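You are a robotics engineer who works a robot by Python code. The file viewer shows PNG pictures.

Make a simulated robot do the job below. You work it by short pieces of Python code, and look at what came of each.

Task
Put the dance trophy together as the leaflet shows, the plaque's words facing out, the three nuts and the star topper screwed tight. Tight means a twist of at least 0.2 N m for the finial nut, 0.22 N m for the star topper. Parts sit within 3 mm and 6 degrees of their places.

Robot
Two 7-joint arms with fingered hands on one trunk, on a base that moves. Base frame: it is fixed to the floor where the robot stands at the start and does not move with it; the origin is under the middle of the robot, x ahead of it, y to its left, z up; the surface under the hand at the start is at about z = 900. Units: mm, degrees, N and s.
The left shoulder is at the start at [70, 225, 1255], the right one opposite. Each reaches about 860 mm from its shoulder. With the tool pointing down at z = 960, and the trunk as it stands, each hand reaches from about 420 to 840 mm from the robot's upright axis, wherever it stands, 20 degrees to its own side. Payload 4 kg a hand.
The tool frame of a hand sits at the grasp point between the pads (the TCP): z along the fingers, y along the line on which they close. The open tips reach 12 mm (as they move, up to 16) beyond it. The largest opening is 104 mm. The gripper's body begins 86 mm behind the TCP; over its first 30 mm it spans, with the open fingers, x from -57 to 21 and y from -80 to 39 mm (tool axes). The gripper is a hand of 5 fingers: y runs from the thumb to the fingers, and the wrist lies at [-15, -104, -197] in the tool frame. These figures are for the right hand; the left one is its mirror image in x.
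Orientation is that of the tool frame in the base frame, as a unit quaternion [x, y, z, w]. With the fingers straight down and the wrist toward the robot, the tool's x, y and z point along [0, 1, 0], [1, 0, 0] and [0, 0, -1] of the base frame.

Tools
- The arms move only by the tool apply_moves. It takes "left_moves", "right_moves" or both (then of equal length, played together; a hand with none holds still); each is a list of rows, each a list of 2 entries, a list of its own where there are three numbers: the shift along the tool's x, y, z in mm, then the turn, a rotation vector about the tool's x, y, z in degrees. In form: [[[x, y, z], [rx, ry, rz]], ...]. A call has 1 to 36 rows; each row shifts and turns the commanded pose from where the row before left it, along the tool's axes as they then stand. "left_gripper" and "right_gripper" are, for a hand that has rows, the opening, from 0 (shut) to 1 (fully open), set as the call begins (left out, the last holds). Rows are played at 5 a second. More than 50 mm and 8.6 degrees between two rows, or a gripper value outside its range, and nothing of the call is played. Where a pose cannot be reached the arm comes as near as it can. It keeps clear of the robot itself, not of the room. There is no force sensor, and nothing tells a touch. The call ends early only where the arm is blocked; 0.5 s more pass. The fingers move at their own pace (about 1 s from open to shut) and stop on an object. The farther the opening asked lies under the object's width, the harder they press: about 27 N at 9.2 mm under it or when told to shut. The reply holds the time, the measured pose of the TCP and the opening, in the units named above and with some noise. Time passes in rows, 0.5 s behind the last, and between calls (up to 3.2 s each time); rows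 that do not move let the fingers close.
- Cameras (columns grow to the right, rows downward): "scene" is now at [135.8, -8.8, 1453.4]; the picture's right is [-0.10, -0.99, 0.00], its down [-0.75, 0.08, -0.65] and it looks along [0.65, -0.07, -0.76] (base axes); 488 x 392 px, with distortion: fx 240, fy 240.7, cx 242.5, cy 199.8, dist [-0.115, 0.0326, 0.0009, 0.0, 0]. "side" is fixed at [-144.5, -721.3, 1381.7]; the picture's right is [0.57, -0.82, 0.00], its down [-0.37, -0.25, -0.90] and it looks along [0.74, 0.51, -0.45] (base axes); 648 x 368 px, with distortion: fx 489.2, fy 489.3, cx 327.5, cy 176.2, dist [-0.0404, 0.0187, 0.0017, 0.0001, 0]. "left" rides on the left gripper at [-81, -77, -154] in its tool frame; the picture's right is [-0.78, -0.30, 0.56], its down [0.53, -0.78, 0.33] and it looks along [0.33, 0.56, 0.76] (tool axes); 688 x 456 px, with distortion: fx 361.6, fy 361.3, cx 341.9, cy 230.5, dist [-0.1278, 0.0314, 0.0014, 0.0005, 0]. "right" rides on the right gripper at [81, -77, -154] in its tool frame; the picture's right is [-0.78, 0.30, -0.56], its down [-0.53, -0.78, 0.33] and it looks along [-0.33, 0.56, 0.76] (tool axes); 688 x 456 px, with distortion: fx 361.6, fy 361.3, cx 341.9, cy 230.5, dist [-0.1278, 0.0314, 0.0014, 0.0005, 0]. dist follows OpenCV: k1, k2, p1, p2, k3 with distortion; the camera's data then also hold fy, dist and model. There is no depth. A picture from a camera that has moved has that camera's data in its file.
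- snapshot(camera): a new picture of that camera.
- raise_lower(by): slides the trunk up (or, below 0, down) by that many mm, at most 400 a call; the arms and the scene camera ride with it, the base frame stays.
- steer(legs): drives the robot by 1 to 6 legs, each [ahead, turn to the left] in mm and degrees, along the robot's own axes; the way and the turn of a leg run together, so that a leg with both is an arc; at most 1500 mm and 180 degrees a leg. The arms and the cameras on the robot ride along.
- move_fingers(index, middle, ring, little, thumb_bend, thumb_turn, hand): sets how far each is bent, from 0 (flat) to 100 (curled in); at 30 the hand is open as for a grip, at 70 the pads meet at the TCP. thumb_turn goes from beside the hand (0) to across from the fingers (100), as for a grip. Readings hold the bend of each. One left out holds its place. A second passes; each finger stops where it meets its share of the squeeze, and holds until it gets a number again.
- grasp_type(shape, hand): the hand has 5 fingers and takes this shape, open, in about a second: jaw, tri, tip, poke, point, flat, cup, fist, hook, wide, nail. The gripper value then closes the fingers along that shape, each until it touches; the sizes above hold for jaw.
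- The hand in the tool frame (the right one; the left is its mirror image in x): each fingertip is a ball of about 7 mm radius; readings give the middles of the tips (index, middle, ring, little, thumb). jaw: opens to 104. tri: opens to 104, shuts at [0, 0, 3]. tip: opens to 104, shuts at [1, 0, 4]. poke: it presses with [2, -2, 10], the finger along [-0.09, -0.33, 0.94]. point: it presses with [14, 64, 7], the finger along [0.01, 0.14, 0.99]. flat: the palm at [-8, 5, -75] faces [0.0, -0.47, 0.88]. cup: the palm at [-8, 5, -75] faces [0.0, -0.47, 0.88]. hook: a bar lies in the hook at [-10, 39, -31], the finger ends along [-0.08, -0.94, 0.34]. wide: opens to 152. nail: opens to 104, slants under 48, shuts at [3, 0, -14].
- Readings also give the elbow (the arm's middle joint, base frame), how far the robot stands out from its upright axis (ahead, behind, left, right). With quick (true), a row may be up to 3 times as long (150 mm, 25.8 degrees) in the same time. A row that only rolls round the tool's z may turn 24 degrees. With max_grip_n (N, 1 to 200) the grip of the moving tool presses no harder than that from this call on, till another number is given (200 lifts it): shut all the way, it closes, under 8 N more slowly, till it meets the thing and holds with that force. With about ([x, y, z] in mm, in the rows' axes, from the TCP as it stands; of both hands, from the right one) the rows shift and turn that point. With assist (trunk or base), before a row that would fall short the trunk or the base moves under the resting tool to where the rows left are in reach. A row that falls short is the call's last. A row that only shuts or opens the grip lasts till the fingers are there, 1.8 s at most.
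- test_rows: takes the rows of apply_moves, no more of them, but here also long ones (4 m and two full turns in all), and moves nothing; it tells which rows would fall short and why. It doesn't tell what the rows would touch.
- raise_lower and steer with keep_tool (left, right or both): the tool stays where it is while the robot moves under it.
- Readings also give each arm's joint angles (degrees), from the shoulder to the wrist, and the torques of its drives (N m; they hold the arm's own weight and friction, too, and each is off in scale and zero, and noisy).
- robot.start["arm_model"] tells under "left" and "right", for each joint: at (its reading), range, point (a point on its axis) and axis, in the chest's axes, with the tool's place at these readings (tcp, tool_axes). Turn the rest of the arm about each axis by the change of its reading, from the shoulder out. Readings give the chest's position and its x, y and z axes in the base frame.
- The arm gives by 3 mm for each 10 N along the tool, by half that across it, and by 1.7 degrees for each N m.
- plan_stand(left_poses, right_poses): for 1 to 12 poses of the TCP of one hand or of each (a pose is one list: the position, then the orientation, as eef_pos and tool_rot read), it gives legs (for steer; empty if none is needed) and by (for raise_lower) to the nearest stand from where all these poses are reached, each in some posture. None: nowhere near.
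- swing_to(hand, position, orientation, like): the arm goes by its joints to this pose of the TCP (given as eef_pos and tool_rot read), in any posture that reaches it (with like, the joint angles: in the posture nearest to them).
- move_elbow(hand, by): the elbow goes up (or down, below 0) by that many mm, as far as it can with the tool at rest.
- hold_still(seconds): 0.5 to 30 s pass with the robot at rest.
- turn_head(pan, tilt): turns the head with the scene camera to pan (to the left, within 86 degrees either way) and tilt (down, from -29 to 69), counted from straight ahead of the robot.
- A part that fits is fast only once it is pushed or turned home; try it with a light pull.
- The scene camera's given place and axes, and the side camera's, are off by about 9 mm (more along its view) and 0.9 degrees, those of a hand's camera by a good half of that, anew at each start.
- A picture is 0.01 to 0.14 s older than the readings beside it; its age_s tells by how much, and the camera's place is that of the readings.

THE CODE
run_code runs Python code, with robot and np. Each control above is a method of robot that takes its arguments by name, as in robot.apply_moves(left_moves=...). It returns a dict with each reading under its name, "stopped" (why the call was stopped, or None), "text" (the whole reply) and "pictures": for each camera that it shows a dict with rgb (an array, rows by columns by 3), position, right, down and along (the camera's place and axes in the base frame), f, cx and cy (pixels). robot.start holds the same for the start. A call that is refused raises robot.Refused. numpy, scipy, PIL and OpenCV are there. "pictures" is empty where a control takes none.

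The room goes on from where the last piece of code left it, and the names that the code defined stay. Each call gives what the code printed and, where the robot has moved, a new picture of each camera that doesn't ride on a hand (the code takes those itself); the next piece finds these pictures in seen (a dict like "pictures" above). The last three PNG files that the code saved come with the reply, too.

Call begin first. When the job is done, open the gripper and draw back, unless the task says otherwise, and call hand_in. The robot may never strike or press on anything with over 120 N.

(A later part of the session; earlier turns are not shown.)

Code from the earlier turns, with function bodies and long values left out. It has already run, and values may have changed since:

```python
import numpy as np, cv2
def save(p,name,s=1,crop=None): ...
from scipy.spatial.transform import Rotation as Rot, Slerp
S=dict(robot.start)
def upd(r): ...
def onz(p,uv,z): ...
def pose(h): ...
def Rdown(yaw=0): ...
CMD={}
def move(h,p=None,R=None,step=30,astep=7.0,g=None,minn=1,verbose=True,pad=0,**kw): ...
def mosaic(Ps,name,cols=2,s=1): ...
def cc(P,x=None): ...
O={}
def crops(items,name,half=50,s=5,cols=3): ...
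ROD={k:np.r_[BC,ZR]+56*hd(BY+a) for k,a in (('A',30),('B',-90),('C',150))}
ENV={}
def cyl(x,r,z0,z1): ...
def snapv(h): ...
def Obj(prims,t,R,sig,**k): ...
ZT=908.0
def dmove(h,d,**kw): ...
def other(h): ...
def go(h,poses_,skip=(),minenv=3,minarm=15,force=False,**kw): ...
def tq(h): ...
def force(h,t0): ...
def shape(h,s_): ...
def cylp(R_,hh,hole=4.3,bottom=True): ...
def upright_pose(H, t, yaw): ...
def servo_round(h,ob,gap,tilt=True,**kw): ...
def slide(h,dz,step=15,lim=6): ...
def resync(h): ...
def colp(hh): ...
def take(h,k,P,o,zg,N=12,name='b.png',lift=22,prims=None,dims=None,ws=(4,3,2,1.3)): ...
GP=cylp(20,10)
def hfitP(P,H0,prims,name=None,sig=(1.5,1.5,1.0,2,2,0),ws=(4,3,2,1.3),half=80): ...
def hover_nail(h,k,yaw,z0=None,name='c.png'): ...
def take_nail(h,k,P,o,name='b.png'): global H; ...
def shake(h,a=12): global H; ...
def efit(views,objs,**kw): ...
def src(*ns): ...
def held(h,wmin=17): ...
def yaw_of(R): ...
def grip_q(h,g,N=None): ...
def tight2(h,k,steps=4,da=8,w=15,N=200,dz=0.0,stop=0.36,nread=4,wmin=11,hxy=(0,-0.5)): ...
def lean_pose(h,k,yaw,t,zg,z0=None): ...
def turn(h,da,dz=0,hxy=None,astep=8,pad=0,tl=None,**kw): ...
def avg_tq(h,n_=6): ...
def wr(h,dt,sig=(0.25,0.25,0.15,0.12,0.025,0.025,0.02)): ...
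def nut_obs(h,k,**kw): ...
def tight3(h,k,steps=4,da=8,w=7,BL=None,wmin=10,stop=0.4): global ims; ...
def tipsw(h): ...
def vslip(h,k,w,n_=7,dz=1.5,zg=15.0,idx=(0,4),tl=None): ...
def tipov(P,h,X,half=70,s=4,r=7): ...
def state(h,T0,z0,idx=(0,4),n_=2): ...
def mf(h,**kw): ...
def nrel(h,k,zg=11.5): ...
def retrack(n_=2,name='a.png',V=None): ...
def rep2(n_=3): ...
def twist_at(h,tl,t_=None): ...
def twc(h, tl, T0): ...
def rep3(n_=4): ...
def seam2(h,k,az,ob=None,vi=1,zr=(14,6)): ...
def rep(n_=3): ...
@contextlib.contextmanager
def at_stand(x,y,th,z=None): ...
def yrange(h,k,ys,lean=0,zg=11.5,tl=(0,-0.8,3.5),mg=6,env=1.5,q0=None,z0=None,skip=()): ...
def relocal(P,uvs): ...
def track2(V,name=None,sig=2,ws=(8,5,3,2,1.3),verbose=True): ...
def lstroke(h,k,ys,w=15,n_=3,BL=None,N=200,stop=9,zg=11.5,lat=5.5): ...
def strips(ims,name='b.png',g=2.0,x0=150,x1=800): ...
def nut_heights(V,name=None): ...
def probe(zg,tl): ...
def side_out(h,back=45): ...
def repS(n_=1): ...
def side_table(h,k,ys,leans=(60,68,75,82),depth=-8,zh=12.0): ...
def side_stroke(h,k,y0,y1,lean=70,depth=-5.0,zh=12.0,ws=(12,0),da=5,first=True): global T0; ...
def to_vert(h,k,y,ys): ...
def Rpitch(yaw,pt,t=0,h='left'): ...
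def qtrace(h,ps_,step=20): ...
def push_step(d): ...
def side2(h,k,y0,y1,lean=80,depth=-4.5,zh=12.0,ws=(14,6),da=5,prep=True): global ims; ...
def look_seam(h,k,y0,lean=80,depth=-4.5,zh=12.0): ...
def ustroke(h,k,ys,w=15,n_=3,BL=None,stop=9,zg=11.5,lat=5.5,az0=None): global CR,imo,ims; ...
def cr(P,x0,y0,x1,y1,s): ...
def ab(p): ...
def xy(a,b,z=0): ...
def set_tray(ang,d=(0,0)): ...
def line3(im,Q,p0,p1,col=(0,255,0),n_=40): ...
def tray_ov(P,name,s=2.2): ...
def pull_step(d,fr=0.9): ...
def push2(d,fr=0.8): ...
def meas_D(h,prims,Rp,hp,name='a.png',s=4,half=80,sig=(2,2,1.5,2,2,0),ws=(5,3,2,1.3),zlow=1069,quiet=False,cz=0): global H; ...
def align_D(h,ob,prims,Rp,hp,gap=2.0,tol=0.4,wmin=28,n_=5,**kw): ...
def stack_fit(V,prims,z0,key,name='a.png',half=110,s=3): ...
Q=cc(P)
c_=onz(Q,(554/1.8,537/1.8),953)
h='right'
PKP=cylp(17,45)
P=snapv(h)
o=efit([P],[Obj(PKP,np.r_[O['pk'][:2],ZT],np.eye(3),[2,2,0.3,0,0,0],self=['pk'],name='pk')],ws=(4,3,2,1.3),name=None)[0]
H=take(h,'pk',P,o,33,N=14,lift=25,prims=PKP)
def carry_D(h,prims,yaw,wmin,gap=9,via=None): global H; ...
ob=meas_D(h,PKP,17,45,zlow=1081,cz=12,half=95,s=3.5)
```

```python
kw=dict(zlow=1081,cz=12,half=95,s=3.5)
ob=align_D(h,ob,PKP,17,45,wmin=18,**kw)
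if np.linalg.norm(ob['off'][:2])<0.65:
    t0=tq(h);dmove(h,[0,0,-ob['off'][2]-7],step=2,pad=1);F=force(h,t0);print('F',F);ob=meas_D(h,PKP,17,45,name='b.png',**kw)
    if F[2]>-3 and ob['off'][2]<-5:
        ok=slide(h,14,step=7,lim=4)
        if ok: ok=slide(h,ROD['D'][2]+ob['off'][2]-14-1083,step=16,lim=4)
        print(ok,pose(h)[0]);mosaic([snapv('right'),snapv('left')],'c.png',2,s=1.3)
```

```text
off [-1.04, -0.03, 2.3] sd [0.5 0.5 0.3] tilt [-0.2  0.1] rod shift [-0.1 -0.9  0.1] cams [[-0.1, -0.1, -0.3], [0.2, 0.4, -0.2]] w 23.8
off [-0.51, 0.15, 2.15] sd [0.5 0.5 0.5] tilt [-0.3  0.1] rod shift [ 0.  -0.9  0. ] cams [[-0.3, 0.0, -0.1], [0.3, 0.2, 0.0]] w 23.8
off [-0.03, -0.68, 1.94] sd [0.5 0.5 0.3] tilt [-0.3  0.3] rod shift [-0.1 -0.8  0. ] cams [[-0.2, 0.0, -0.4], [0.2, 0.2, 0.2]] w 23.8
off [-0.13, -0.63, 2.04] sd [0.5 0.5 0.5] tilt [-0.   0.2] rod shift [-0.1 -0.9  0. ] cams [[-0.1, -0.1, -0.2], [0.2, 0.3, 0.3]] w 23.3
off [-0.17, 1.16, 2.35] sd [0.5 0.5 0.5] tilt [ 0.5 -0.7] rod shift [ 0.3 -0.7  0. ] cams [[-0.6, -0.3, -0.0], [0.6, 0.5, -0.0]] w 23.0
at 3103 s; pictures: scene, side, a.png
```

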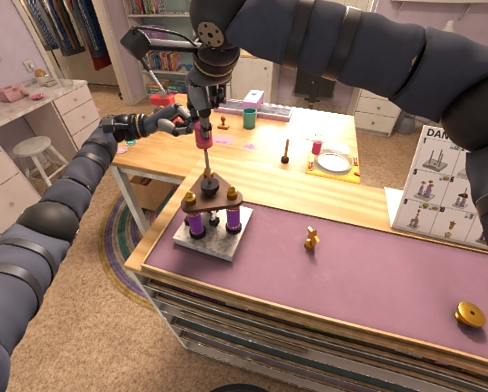

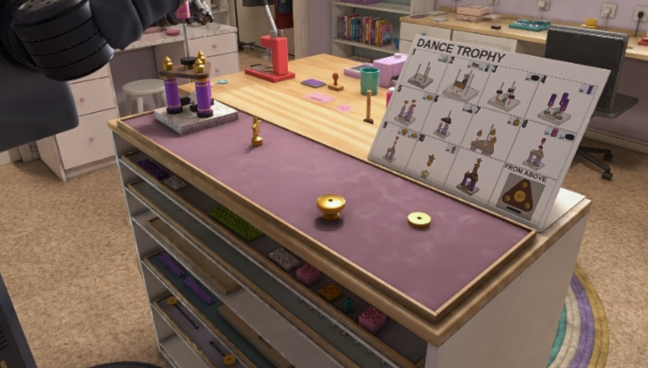

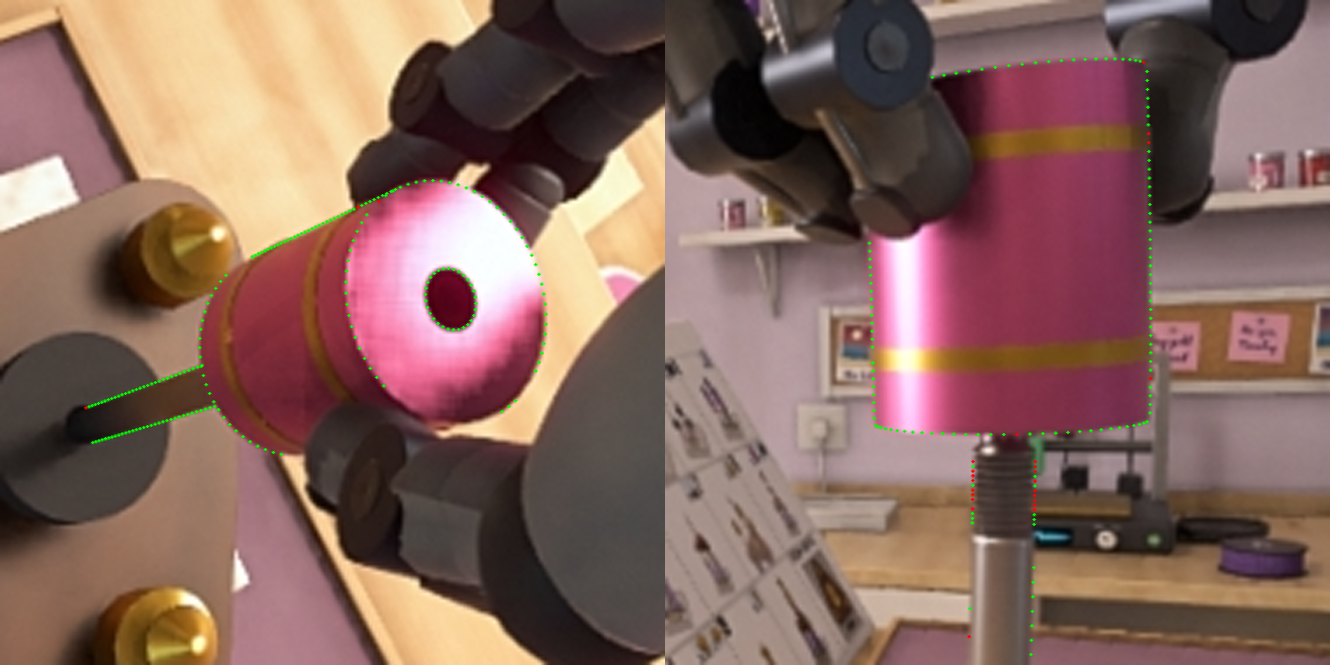

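```python
ROD['D'][:2]=ob['rod'][:2]
def fine_D(h,prims,Rp,hp,gap=2.0,tol=0.45,n_=6,wmin=18,**kw):
    for i in range(n_):
        held(h,wmin);ob=meas_D(h,prims,Rp,hp,**kw)
        if np.linalg.norm(ob['off'][:2])<tol or i==n_-1: return ob
        dmove(h,np.r_[-0.5*ob['off'][:2],0.5*(gap-ob['off'][2])],pad=1,verbose=False)
def thread_D(h,ob,prims,Rp,hp,zend,wmin=18,**kw):
    if np.linalg.norm(ob['off'][:2])>0.65: print('not aligned');return False
    t0=tq(h);dmove(h,[0,0,-ob['off'][2]-7],step=2,pad=1);F=force(h,t0);print('F',F);ob=meas_D(h,prims,Rp,hp,name='b.png',**kw)
    if not(F[2]>-3 and ob['off'][2]<-5): return False
    ok=slide(h,10,step=5,lim=4)
    if ok: ok=slide(h,ROD['D'][2]+ob['off'][2]-10-zend,step=14,lim=4)
    print(ok,pose(h)[0]);mosaic([snapv('right'),snapv('left')],'c.png',2,s=1.3);return ok
ob=fine_D(h,PKP,17,45,**kw);ok=thread_D(h,ob,PKP,17,45,1082,**kw)
```

```text
off [-0.2, 1.18, 2.37] sd [0.5 0.5 0.5] tilt [ 0.6 -0.7] rod shift [ 0.  -0.1  0. ] cams [[-0.5, -0.3, 0.0], [0.6, 0.4, -0.0]] w 23.0
off [-0.36, 0.06, 1.85] sd [0.5 0.5 0.5] tilt [ 0.5 -0.8] rod shift [-0.4  0.3  0. ] cams [[-0.2, -0.6, 0.0], [0.4, 0.7, 0.0]] w 23.0
right at [ 695.4  311.8 1212. ] err [ 0.7 -0.8  1.1] [-0.3  0.1  0.1] w 21.9 t 3105.4
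F [-0.7 -1.   1. ]
off [0.42, 0.56, -6.6] sd [0.5 0.5 0.5] tilt [ 1.6 -2. ] rod shift [-0.1  0.3  0. ] cams [[-0.5, -0.5, -0.2], [0.5, 0.5, 0.2]] w 21.9
F [ 0.1  0.4 -0.1] err [-0.4 -0.9  1.4]
F [-1.1 -0.9 -0.9] err [-0.6 -1.9  0.2]
F [ 2.1 -0.4 -1.8] err [-0.2  0.3  1.2]
F [ 2.2 -1.6 -0.8] err [-0.3 -0.2  1.8]
F [ 2.4 -1.3 -0.2] err [-1.3 -0.5  1.1]
F [ 2.3 -1.6 -0.4] err [-0.9  0.5  1.5]
F [ 2.1 -1.5 -0.1] err [-0.7  0.9  0.2]
F [ 2.4 -1.1 -0.6] err [-0.3  0.3  2.6]
True [ 694.4  312.9 1120.9]
at 3114 s; pictures: scene, side, a.png, b.png, c.png
```

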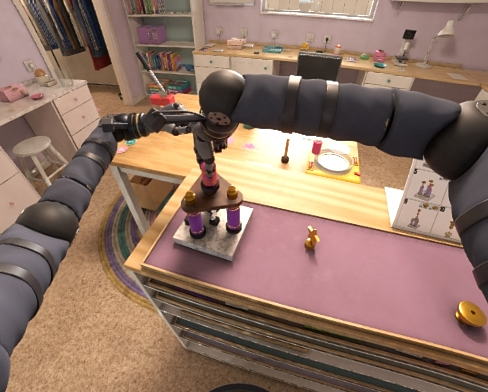

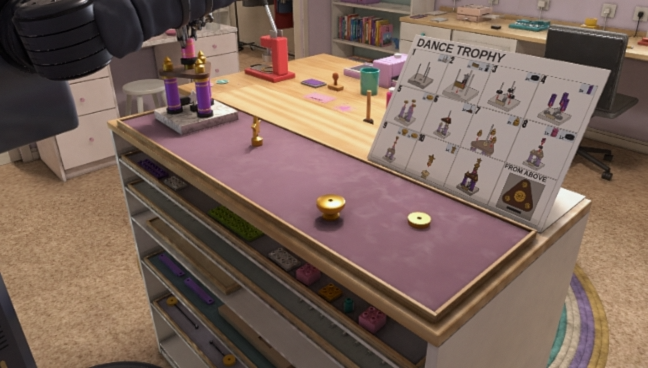

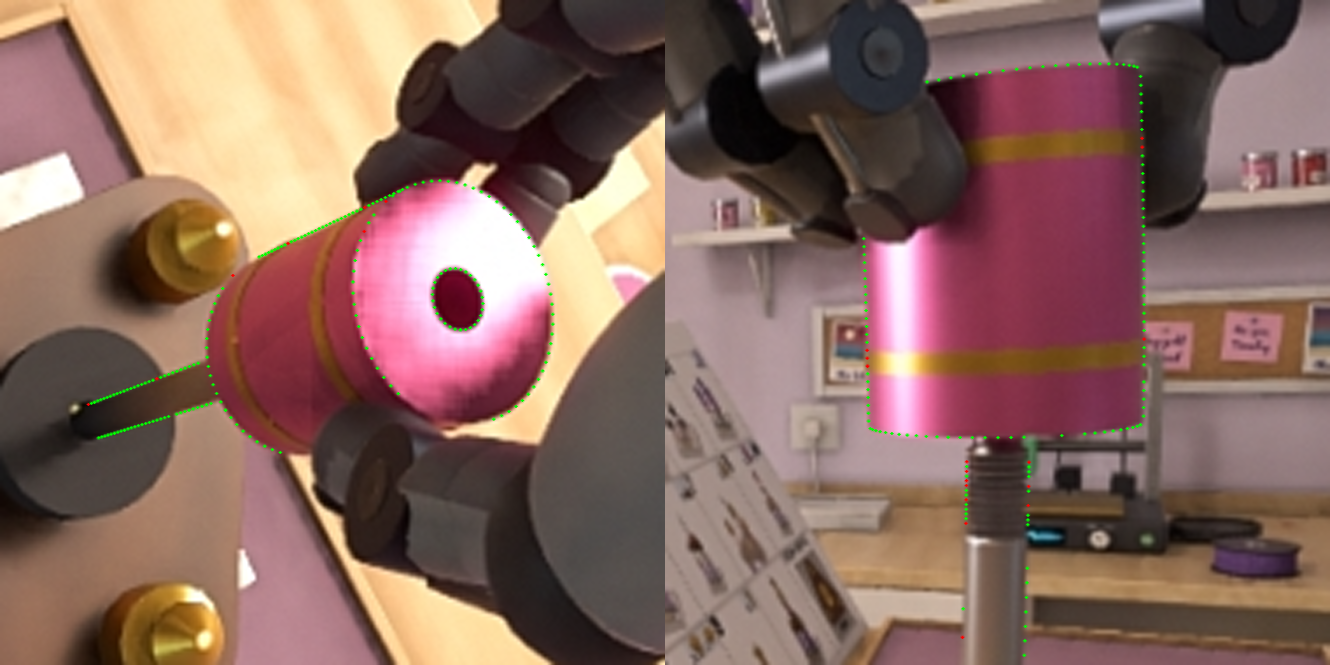

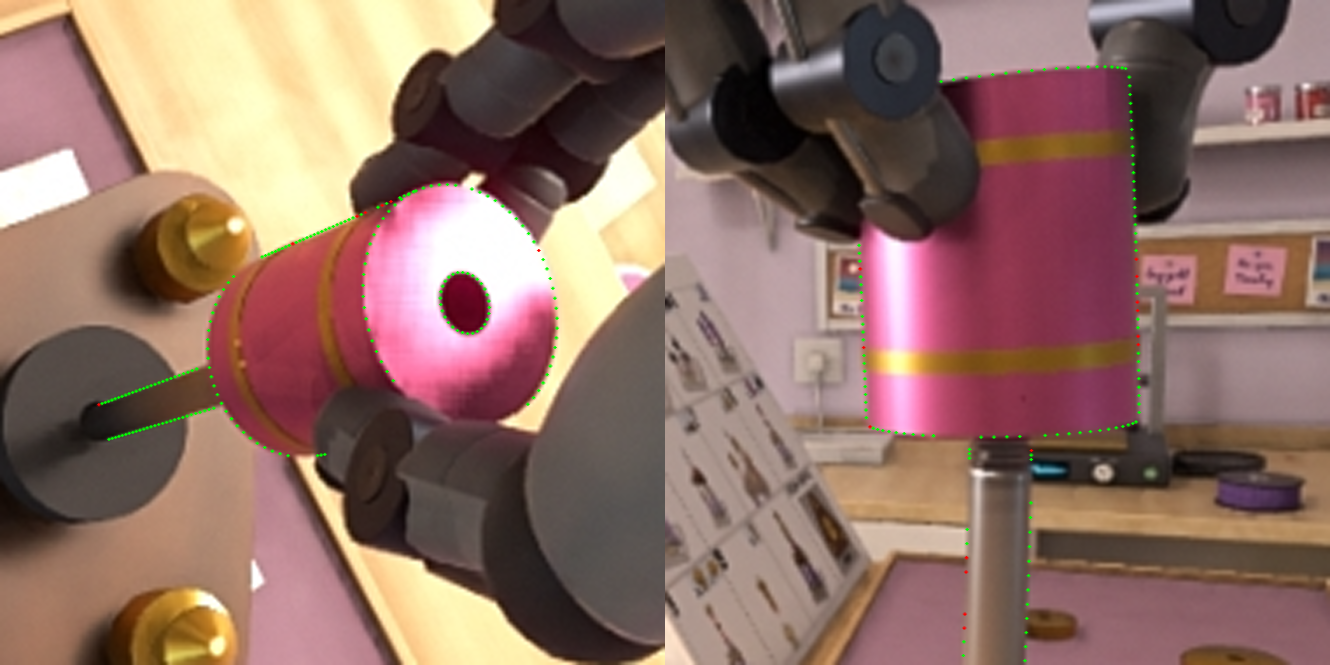

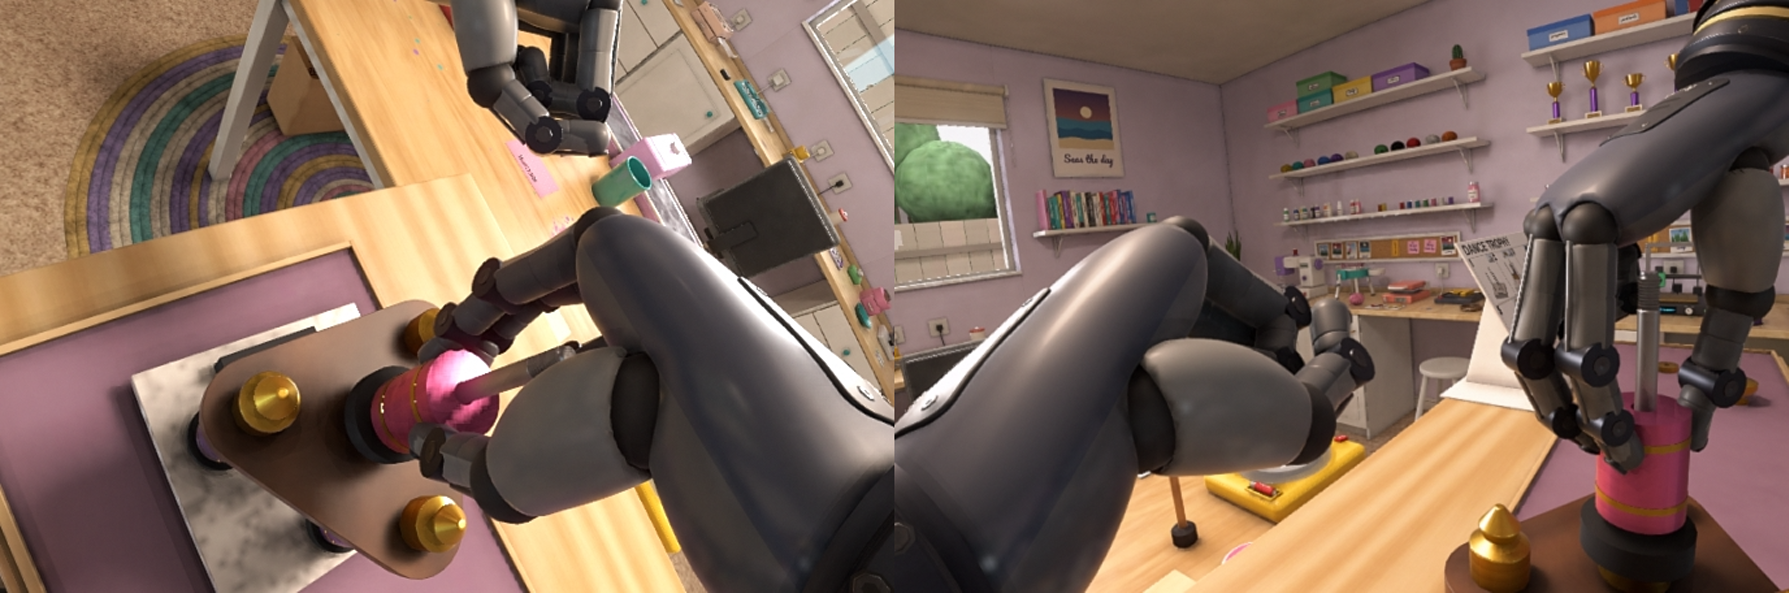

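```python
dmove(h,[0,0,-3.5],step=3,pad=1);grip_q(h,48/104,200);resync(h);move(h,np.r_[ROD['D'][:2],1235],step=15,pad=1)
ENV['pkD']=[cyl(ROD['D'],17,1079,1124)]
V=[snapv('right'),snapv('left')];o=stack_fit(V,cylp(17,45,hole=0),1079,'pkD')
```

```text
right at [ 693.5  313.2 1116.6] err [-1.2  0.6  1.8] [-0.2  0.1 -0.1] w 18.4 t 3114.6
right at [ 692.4  310.1 1232.8] err [-1.4 -0.7 -2.2] [-0.  -0.2  0.2] w 48.5 t 3118.3
cams [[0.7, 0.41, -0.7], [-0.3, 0.56, 1.24]]
deck t [ 693.   310.6 1041.1] d [-0.5 -0.9 -0.   0.  -0.  -0.1] sd [0.5 0.5 0.1 0.  0.  0.1] inl [(0, 170, 192), (1, 69, 70)]
pkD t [ 693.7  310.2 1079.5] d [-0.2 -0.6  0.5 -0.1  0.1  0. ] sd [0.5 0.5 0.1 0.1 0.1 0. ] inl [(0, 135, 157), (1, 171, 175)]
at 3118 s; pictures: scene, side, a.png
```

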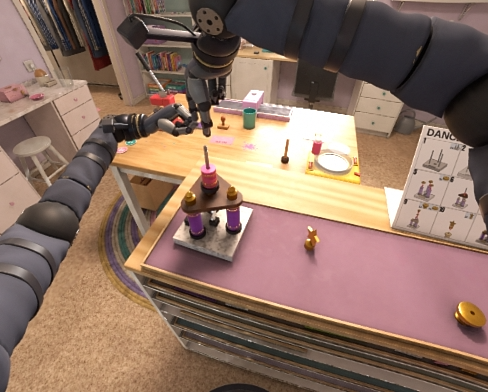

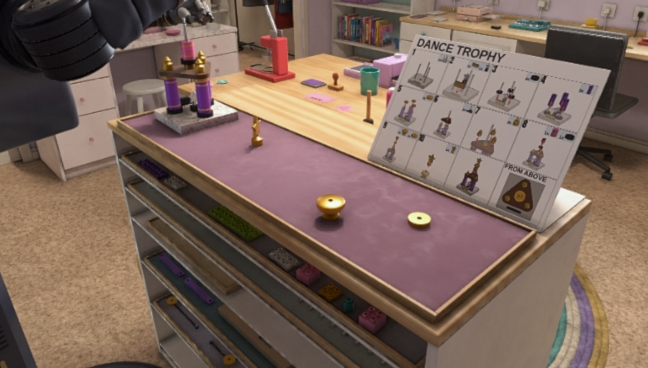

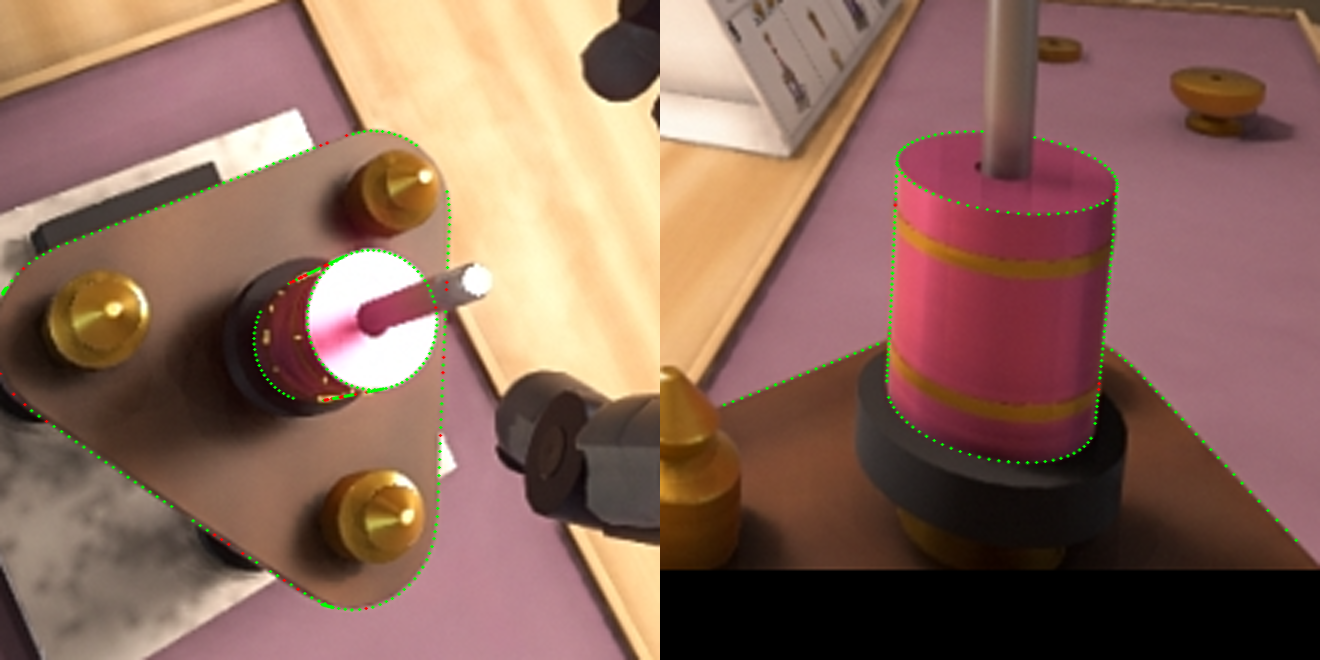

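```python
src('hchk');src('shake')
resync(h);go(h,[(np.array([670,150,1230.]),Rdown(15)),(np.array([620,-120,1120.]),Rdown(-25))],pad=1);shape(h,'nail');resync(h)
O['g3']=np.array([551.6,-432,918.]);ENV['g3']=[cyl(O['g3'],20,908,918)]
P,o=hover_nail(h,'g3',-45)
```

```text
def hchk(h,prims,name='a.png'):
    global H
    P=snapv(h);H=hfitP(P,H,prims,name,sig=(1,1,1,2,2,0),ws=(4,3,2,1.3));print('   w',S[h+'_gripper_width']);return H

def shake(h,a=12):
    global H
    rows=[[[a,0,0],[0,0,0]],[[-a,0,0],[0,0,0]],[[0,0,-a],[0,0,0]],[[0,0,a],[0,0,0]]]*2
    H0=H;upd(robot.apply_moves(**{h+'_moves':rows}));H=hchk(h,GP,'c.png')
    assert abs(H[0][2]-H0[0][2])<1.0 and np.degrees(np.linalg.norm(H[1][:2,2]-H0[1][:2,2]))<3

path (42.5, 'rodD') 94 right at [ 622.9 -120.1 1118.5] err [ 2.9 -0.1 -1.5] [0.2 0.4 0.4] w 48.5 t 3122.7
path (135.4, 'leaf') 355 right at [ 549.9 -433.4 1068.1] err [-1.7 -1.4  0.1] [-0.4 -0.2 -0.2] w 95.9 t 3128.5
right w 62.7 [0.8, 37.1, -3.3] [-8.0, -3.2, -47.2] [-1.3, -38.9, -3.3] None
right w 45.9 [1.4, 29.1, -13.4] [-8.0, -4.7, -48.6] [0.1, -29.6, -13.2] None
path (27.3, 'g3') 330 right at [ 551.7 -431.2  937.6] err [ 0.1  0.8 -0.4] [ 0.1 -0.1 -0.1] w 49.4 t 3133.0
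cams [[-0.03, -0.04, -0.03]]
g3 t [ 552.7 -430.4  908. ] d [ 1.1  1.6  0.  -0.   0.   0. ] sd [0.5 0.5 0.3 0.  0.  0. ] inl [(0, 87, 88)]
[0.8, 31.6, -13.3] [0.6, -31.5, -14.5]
at 3133 s; pictures: scene, side, c.png
```

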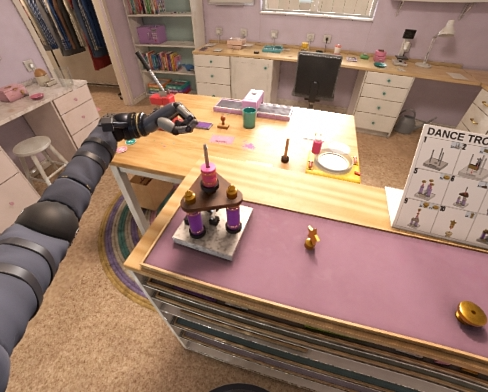

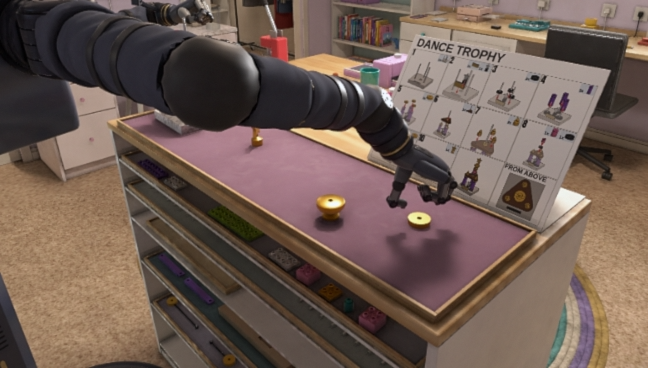

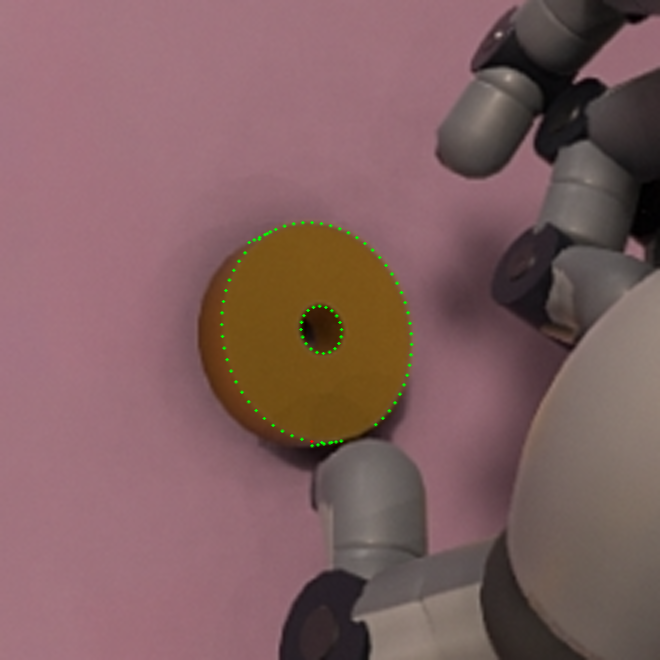

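```python
H=take_nail(h,'g3',P,o);print(S['right_gripper_width'],S['right_fingertips'][0],S['right_fingertips'][4])
if S['right_gripper_width']>30: shake(h)
```

```text
shift [  0.1  -0.4 -33.3]
right at [ 554.  -431.7  904.5] err [ 2.3  0.7 -0.2] [ 0.2 -0.2 -0.1] w 49.4 t 3134.8
z -3.13 [0. 0. 0.]
z -3.95 [ 0.6 -0.4 -1.3]
z -4.96 [ 0.3 -0.3 -0.9]
z -5.15 [ 0.7 -0.2 -3. ]
right w 38.3 [1.8, 24.5, -13.2] [-7.9, -4.3, -46.3] [0.6, -25.7, -15.2] None
  settled w 33.1 [1.9, 22.7, -14.6] [-7.5, -3.3, -52.0] [2.0, -24.9, -15.3]
right at [ 552.  -432.6  916. ] err [ 0.3 -0.2  1.3] [ 0.  -0.1 -0.1] w 32.5 t 3139.9
t 3139.9 H [ 0.7 -0.4 -6.4] tilt [-0.2  1.1] bottom z 14.93
32.5 [1.9, 22.7, -14.6] [2.0, -24.9, -15.3]
t 3142.1 H [ 0.7 -0.5 -6.4] tilt [-0.4  1.1] bottom z 14.75
   w 32.5
at 3142 s; pictures: scene, side, b.png, c.png
```

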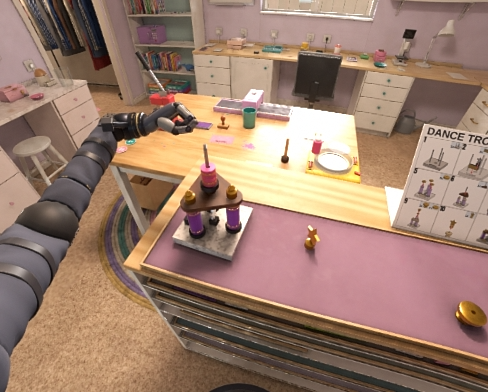

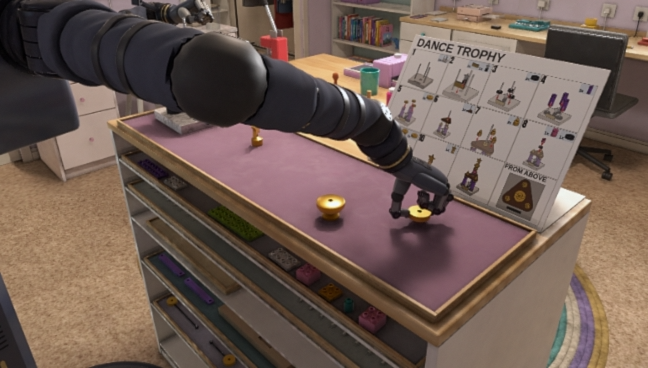

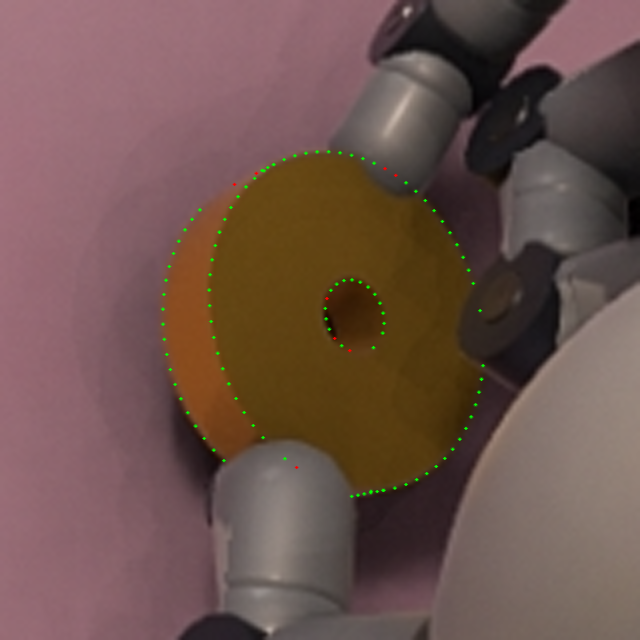

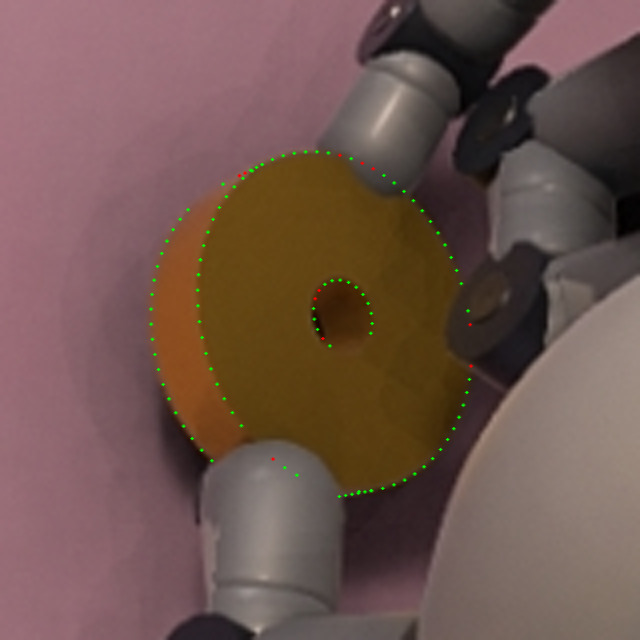

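```python
carry_D(h,GP,20,28)
kw=dict(zlow=1126,cz=3,half=80,s=4)
ob=meas_D(h,GP,20,10,**kw)
```

```text
path (34.5, 'mat') 330 right at [ 551.6 -432.1 1025.3] err [-0.1  0.3  1.7] [ 0.1 -0.1 -0.2] w 32.5 t 3143.8
t 3143.8 H [ 0.6 -0.3 -6.2] tilt [-0.2  1.3] bottom z 123.0
path (104.9, 'cup') 273 right at [ 661.    80.7 1107.8] err [1.  0.7 4. ] [ 0.2 -0.2 -0.1] w 31.5 t 3148.9
t 3148.9 H [ 0.4 -0.7 -5.5] tilt [0.8 0.3] bottom z 205.62
path (26.0, 'rodD') 68 right at [ 695.4  309.8 1200.4] err [ 0.8 -0.9  3.7] [ 0.3  0.1 -0. ] w 31.5 t 3152.8
path (17.2, 'rodD') 62 right at [ 693.8  310.3 1184.1] err [-0.8 -0.4 -0.6] [-0.1 -0.1  0. ] w 31.5 t 3153.9
off [-0.51, -0.31, 9.02] sd [0.5 0.6 0.3] tilt [0.1 0. ] rod shift [ 0.2 -0.  -0. ] cams [[-0.4, -0.3, -0.5], [0.5, 0.4, 0.6]] w 31.5
at 3154 s; pictures: scene, side, a.png
```

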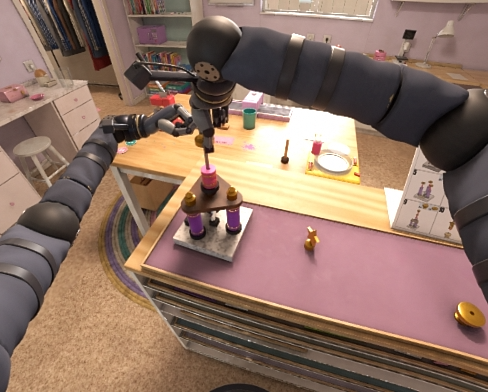

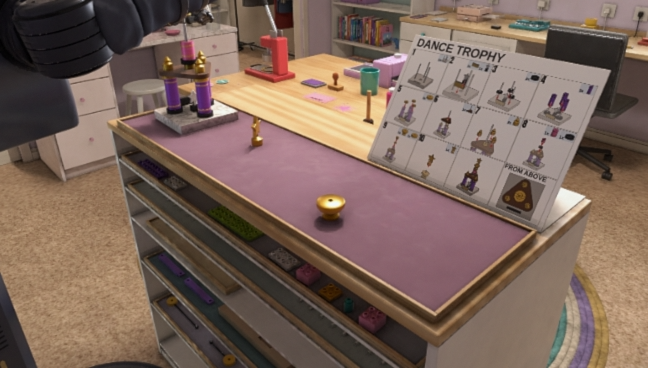

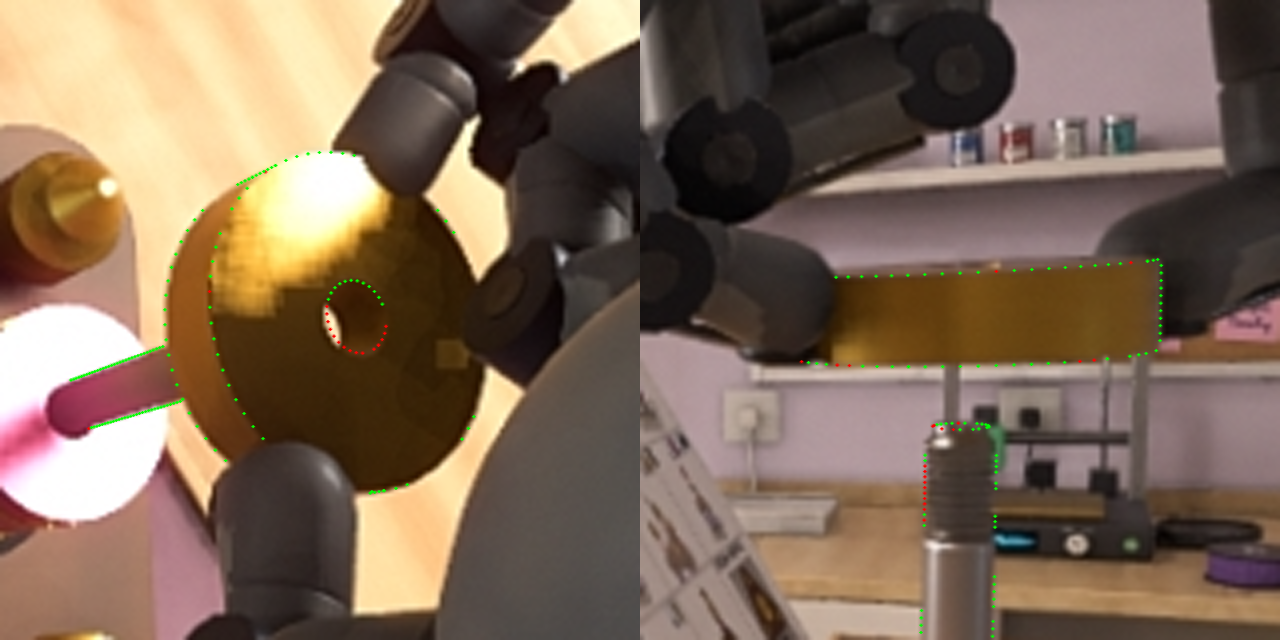

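```python
servo_round(h,ob,2.0,tilt=False,verbose=False)
ob=fine_D(h,GP,20,10,wmin=28,**kw);ok=thread_D(h,ob,GP,20,10,ROD['D'][2]-22,wmin=28,**kw)
```

```text
off [-0.32, 0.55, 1.9] sd [0.5 0.6 0.6] tilt [0.1 0.1] rod shift [ 0.3 -1.1  0. ] cams [[-0.4, -0.3, -0.2], [0.4, 0.7, 0.2]] w 31.5
off [-0.35, 0.6, 2.07] sd [0.5 0.6 0.6] tilt [0.  0.1] rod shift [ 0.3 -1.3  0. ] cams [[-0.5, -0.3, -0.1], [0.4, 0.8, 0.2]] w 31.5
off [0.19, -0.23, 2.27] sd [0.5 0.6 0.6] tilt [-0.   0.2] rod shift [ 0.  -0.8  0. ] cams [[-0.2, -0.8, -0.2], [0.2, 1.2, 0.4]] w 31.5
right at [ 695.3  310.5 1168.4] err [-0.1  0.1  0. ] [-0.2 -0.1 -0.1] w 31.7 t 3156.9
F [-0.1 -0.1  0.5]
off [0.63, 0.27, -7.85] sd [0.5 0.6 0.6] tilt [ 0.8 -0.4] rod shift [ 0.1 -0.6  0. ] cams [[-0.2, -0.2, 0.0], [0.1, 0.4, 0.1]] w 31.7
F [0.3 0.3 0.2] err [-0.4  0.7  0. ]
F [ 0.5  0.1 -0.3] err [ 0.3 -0.1  0. ]
F [-0.8 -0.3  0.2] err [-1.3 -0.9 -2. ]
True [ 694.1  309.5 1152.2]
at 3159 s; pictures: scene, side, a.png, b.png, c.png
```

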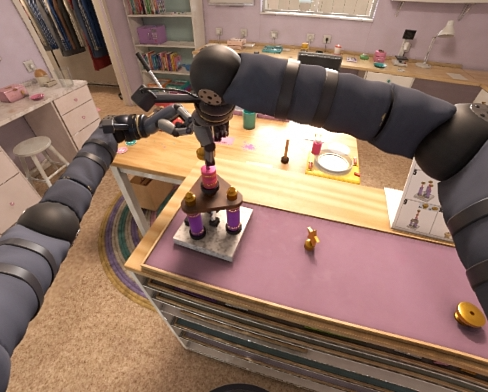

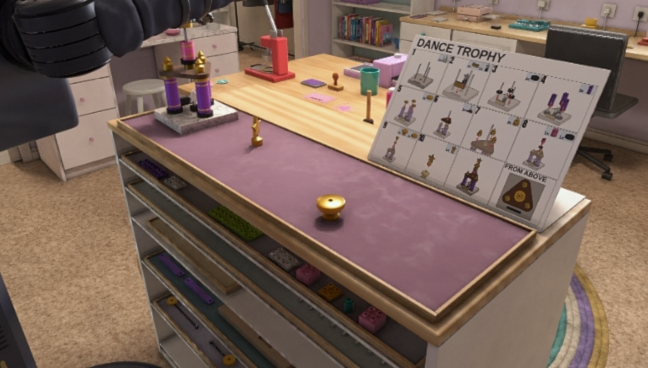

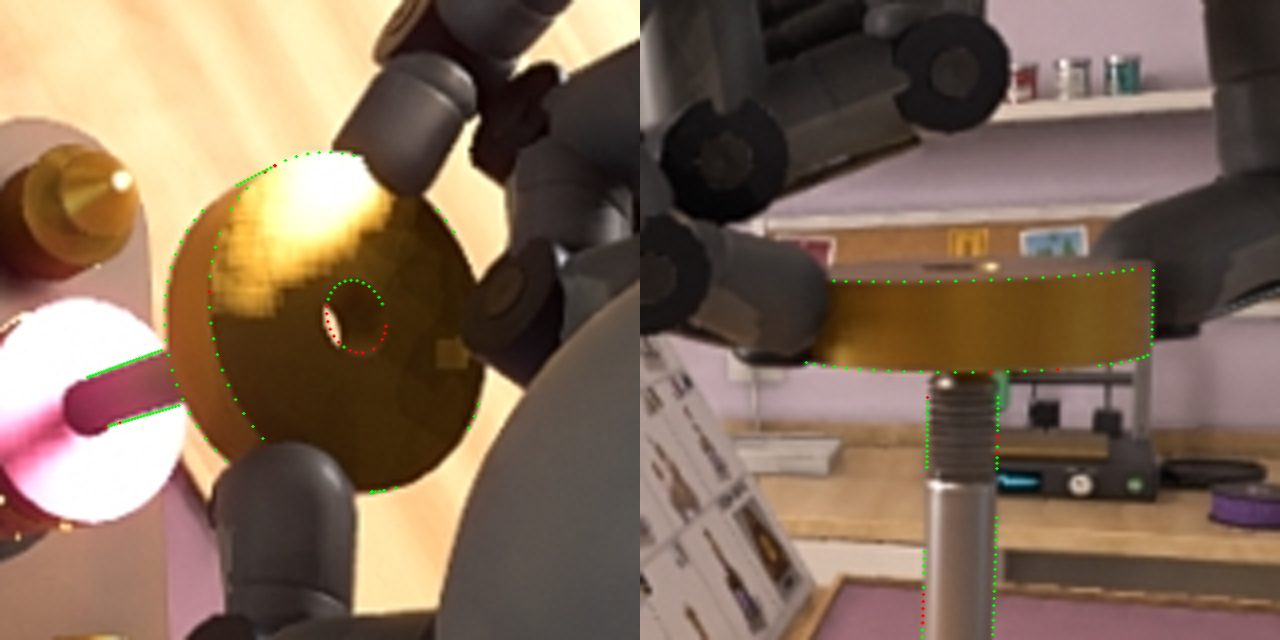

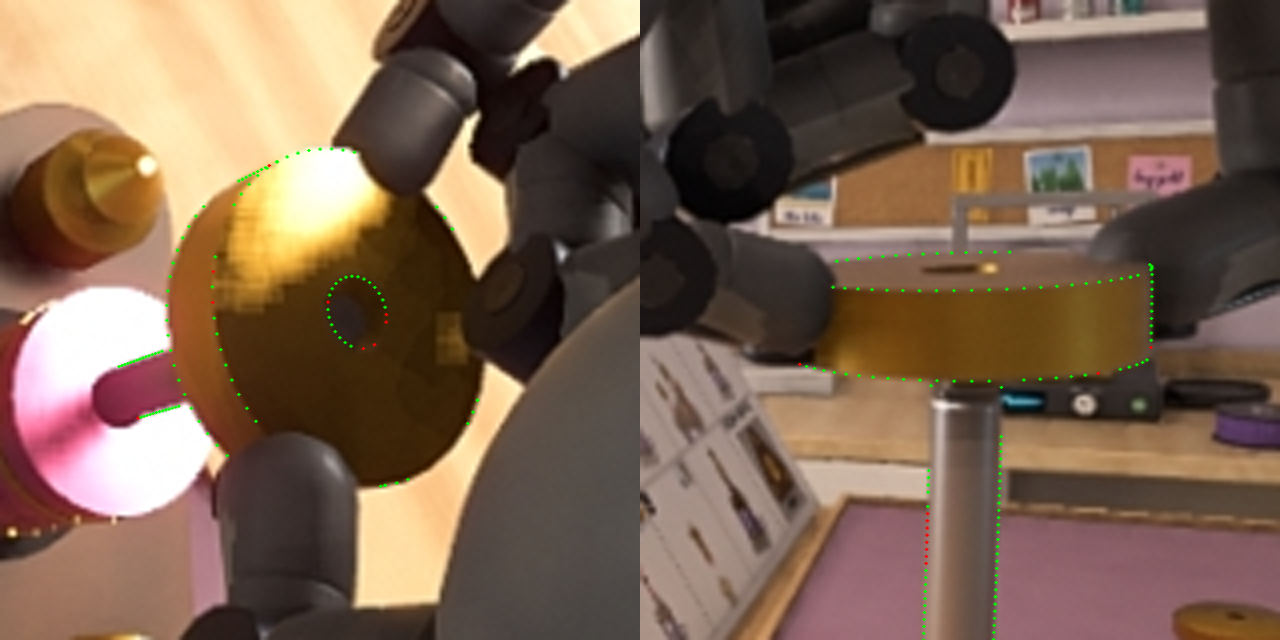

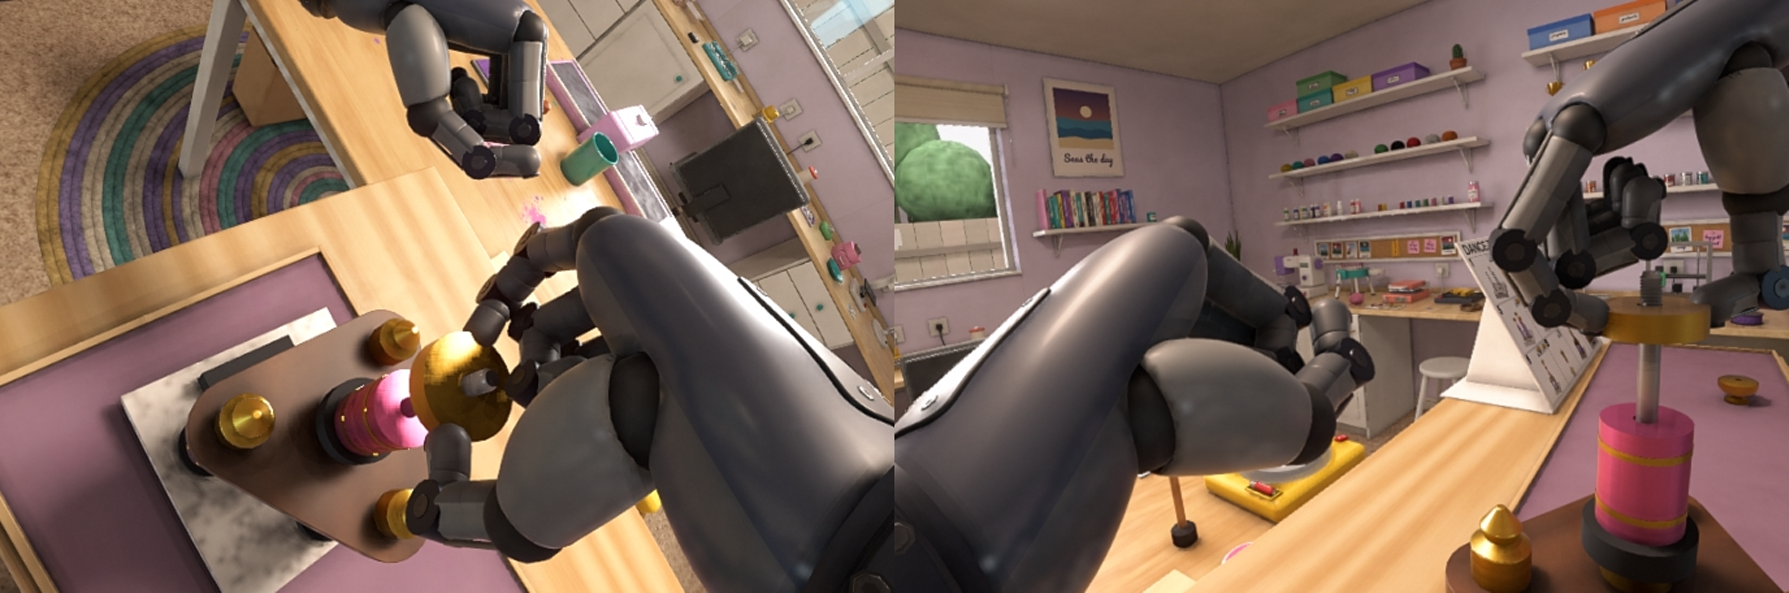

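```python
grip_q(h,0.47,200);upd(robot.hold_still(seconds=0.8));resync(h);move(h,np.r_[CMD[h][0][:2],1230],step=15,pad=1)
ENV['g3D']=[cyl(ROD['D'],20,1124,1134)]
V=[snapv('right'),snapv('left')];o=stack_fit(V,cylp(20,10,hole=0),1124.5,'g3D')
resync(h);go(h,[(np.array([670,150,1230.]),Rdown(15)),(np.array([580,-120,1120.]),Rdown(-15))],pad=1);shape(h,'tri');grip_q(h,72/104,200);resync(h)
go(h,[(np.r_[O['cup'][:2]+[25,-10],1020],Rdown(-25))],pad=1);resync(h);P=snapv(h);save(P,'b.png',2);crops([(P,O['cup']),(V[1],O['cup'])],'c.png',half=70,s=6,cols=2)
```

```text
right at [ 694.7  310.8 1230.8] err [ 1.  -0.   0.8] [ 0.  -0.1  0.2] w 48.7 t 3162.8
cams [[0.3, 0.35, -0.8], [-0.16, 0.2, 1.05]]
deck t [ 693.3  310.9 1041.1] d [-0.2 -0.6 -0.   0.  -0.  -0.1] sd [0.5 0.5 0.1 0.  0.  0.1] inl [(0, 161, 184), (1, 68, 72)]
g3D t [ 693.8  310.5 1124.5] d [-0.  -0.2  0.   0.2 -0.1  0. ] sd [0.5 0.5 0.1 0.2 0.2 0. ] inl [(0, 101, 104), (1, 113, 118)]
path (58.8, 'rodD') 93 right at [ 581.  -118.8 1117.1] err [ 1.   1.2 -2.9] [ 0.2 -0.3  0.5] w 48.7 t 3167.4
path (66.0, 'cup') 355 right at [ 505.7 -298.8 1022.8] err [-0.6 -1.   2.8] [-0.3 -0.  -0.2] w 70.4 t 3172.8
crop 0 origin 193 290
crop 1 origin 579 221
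at 3173 s; pictures: scene, side, a.png, b.png, c.png
```

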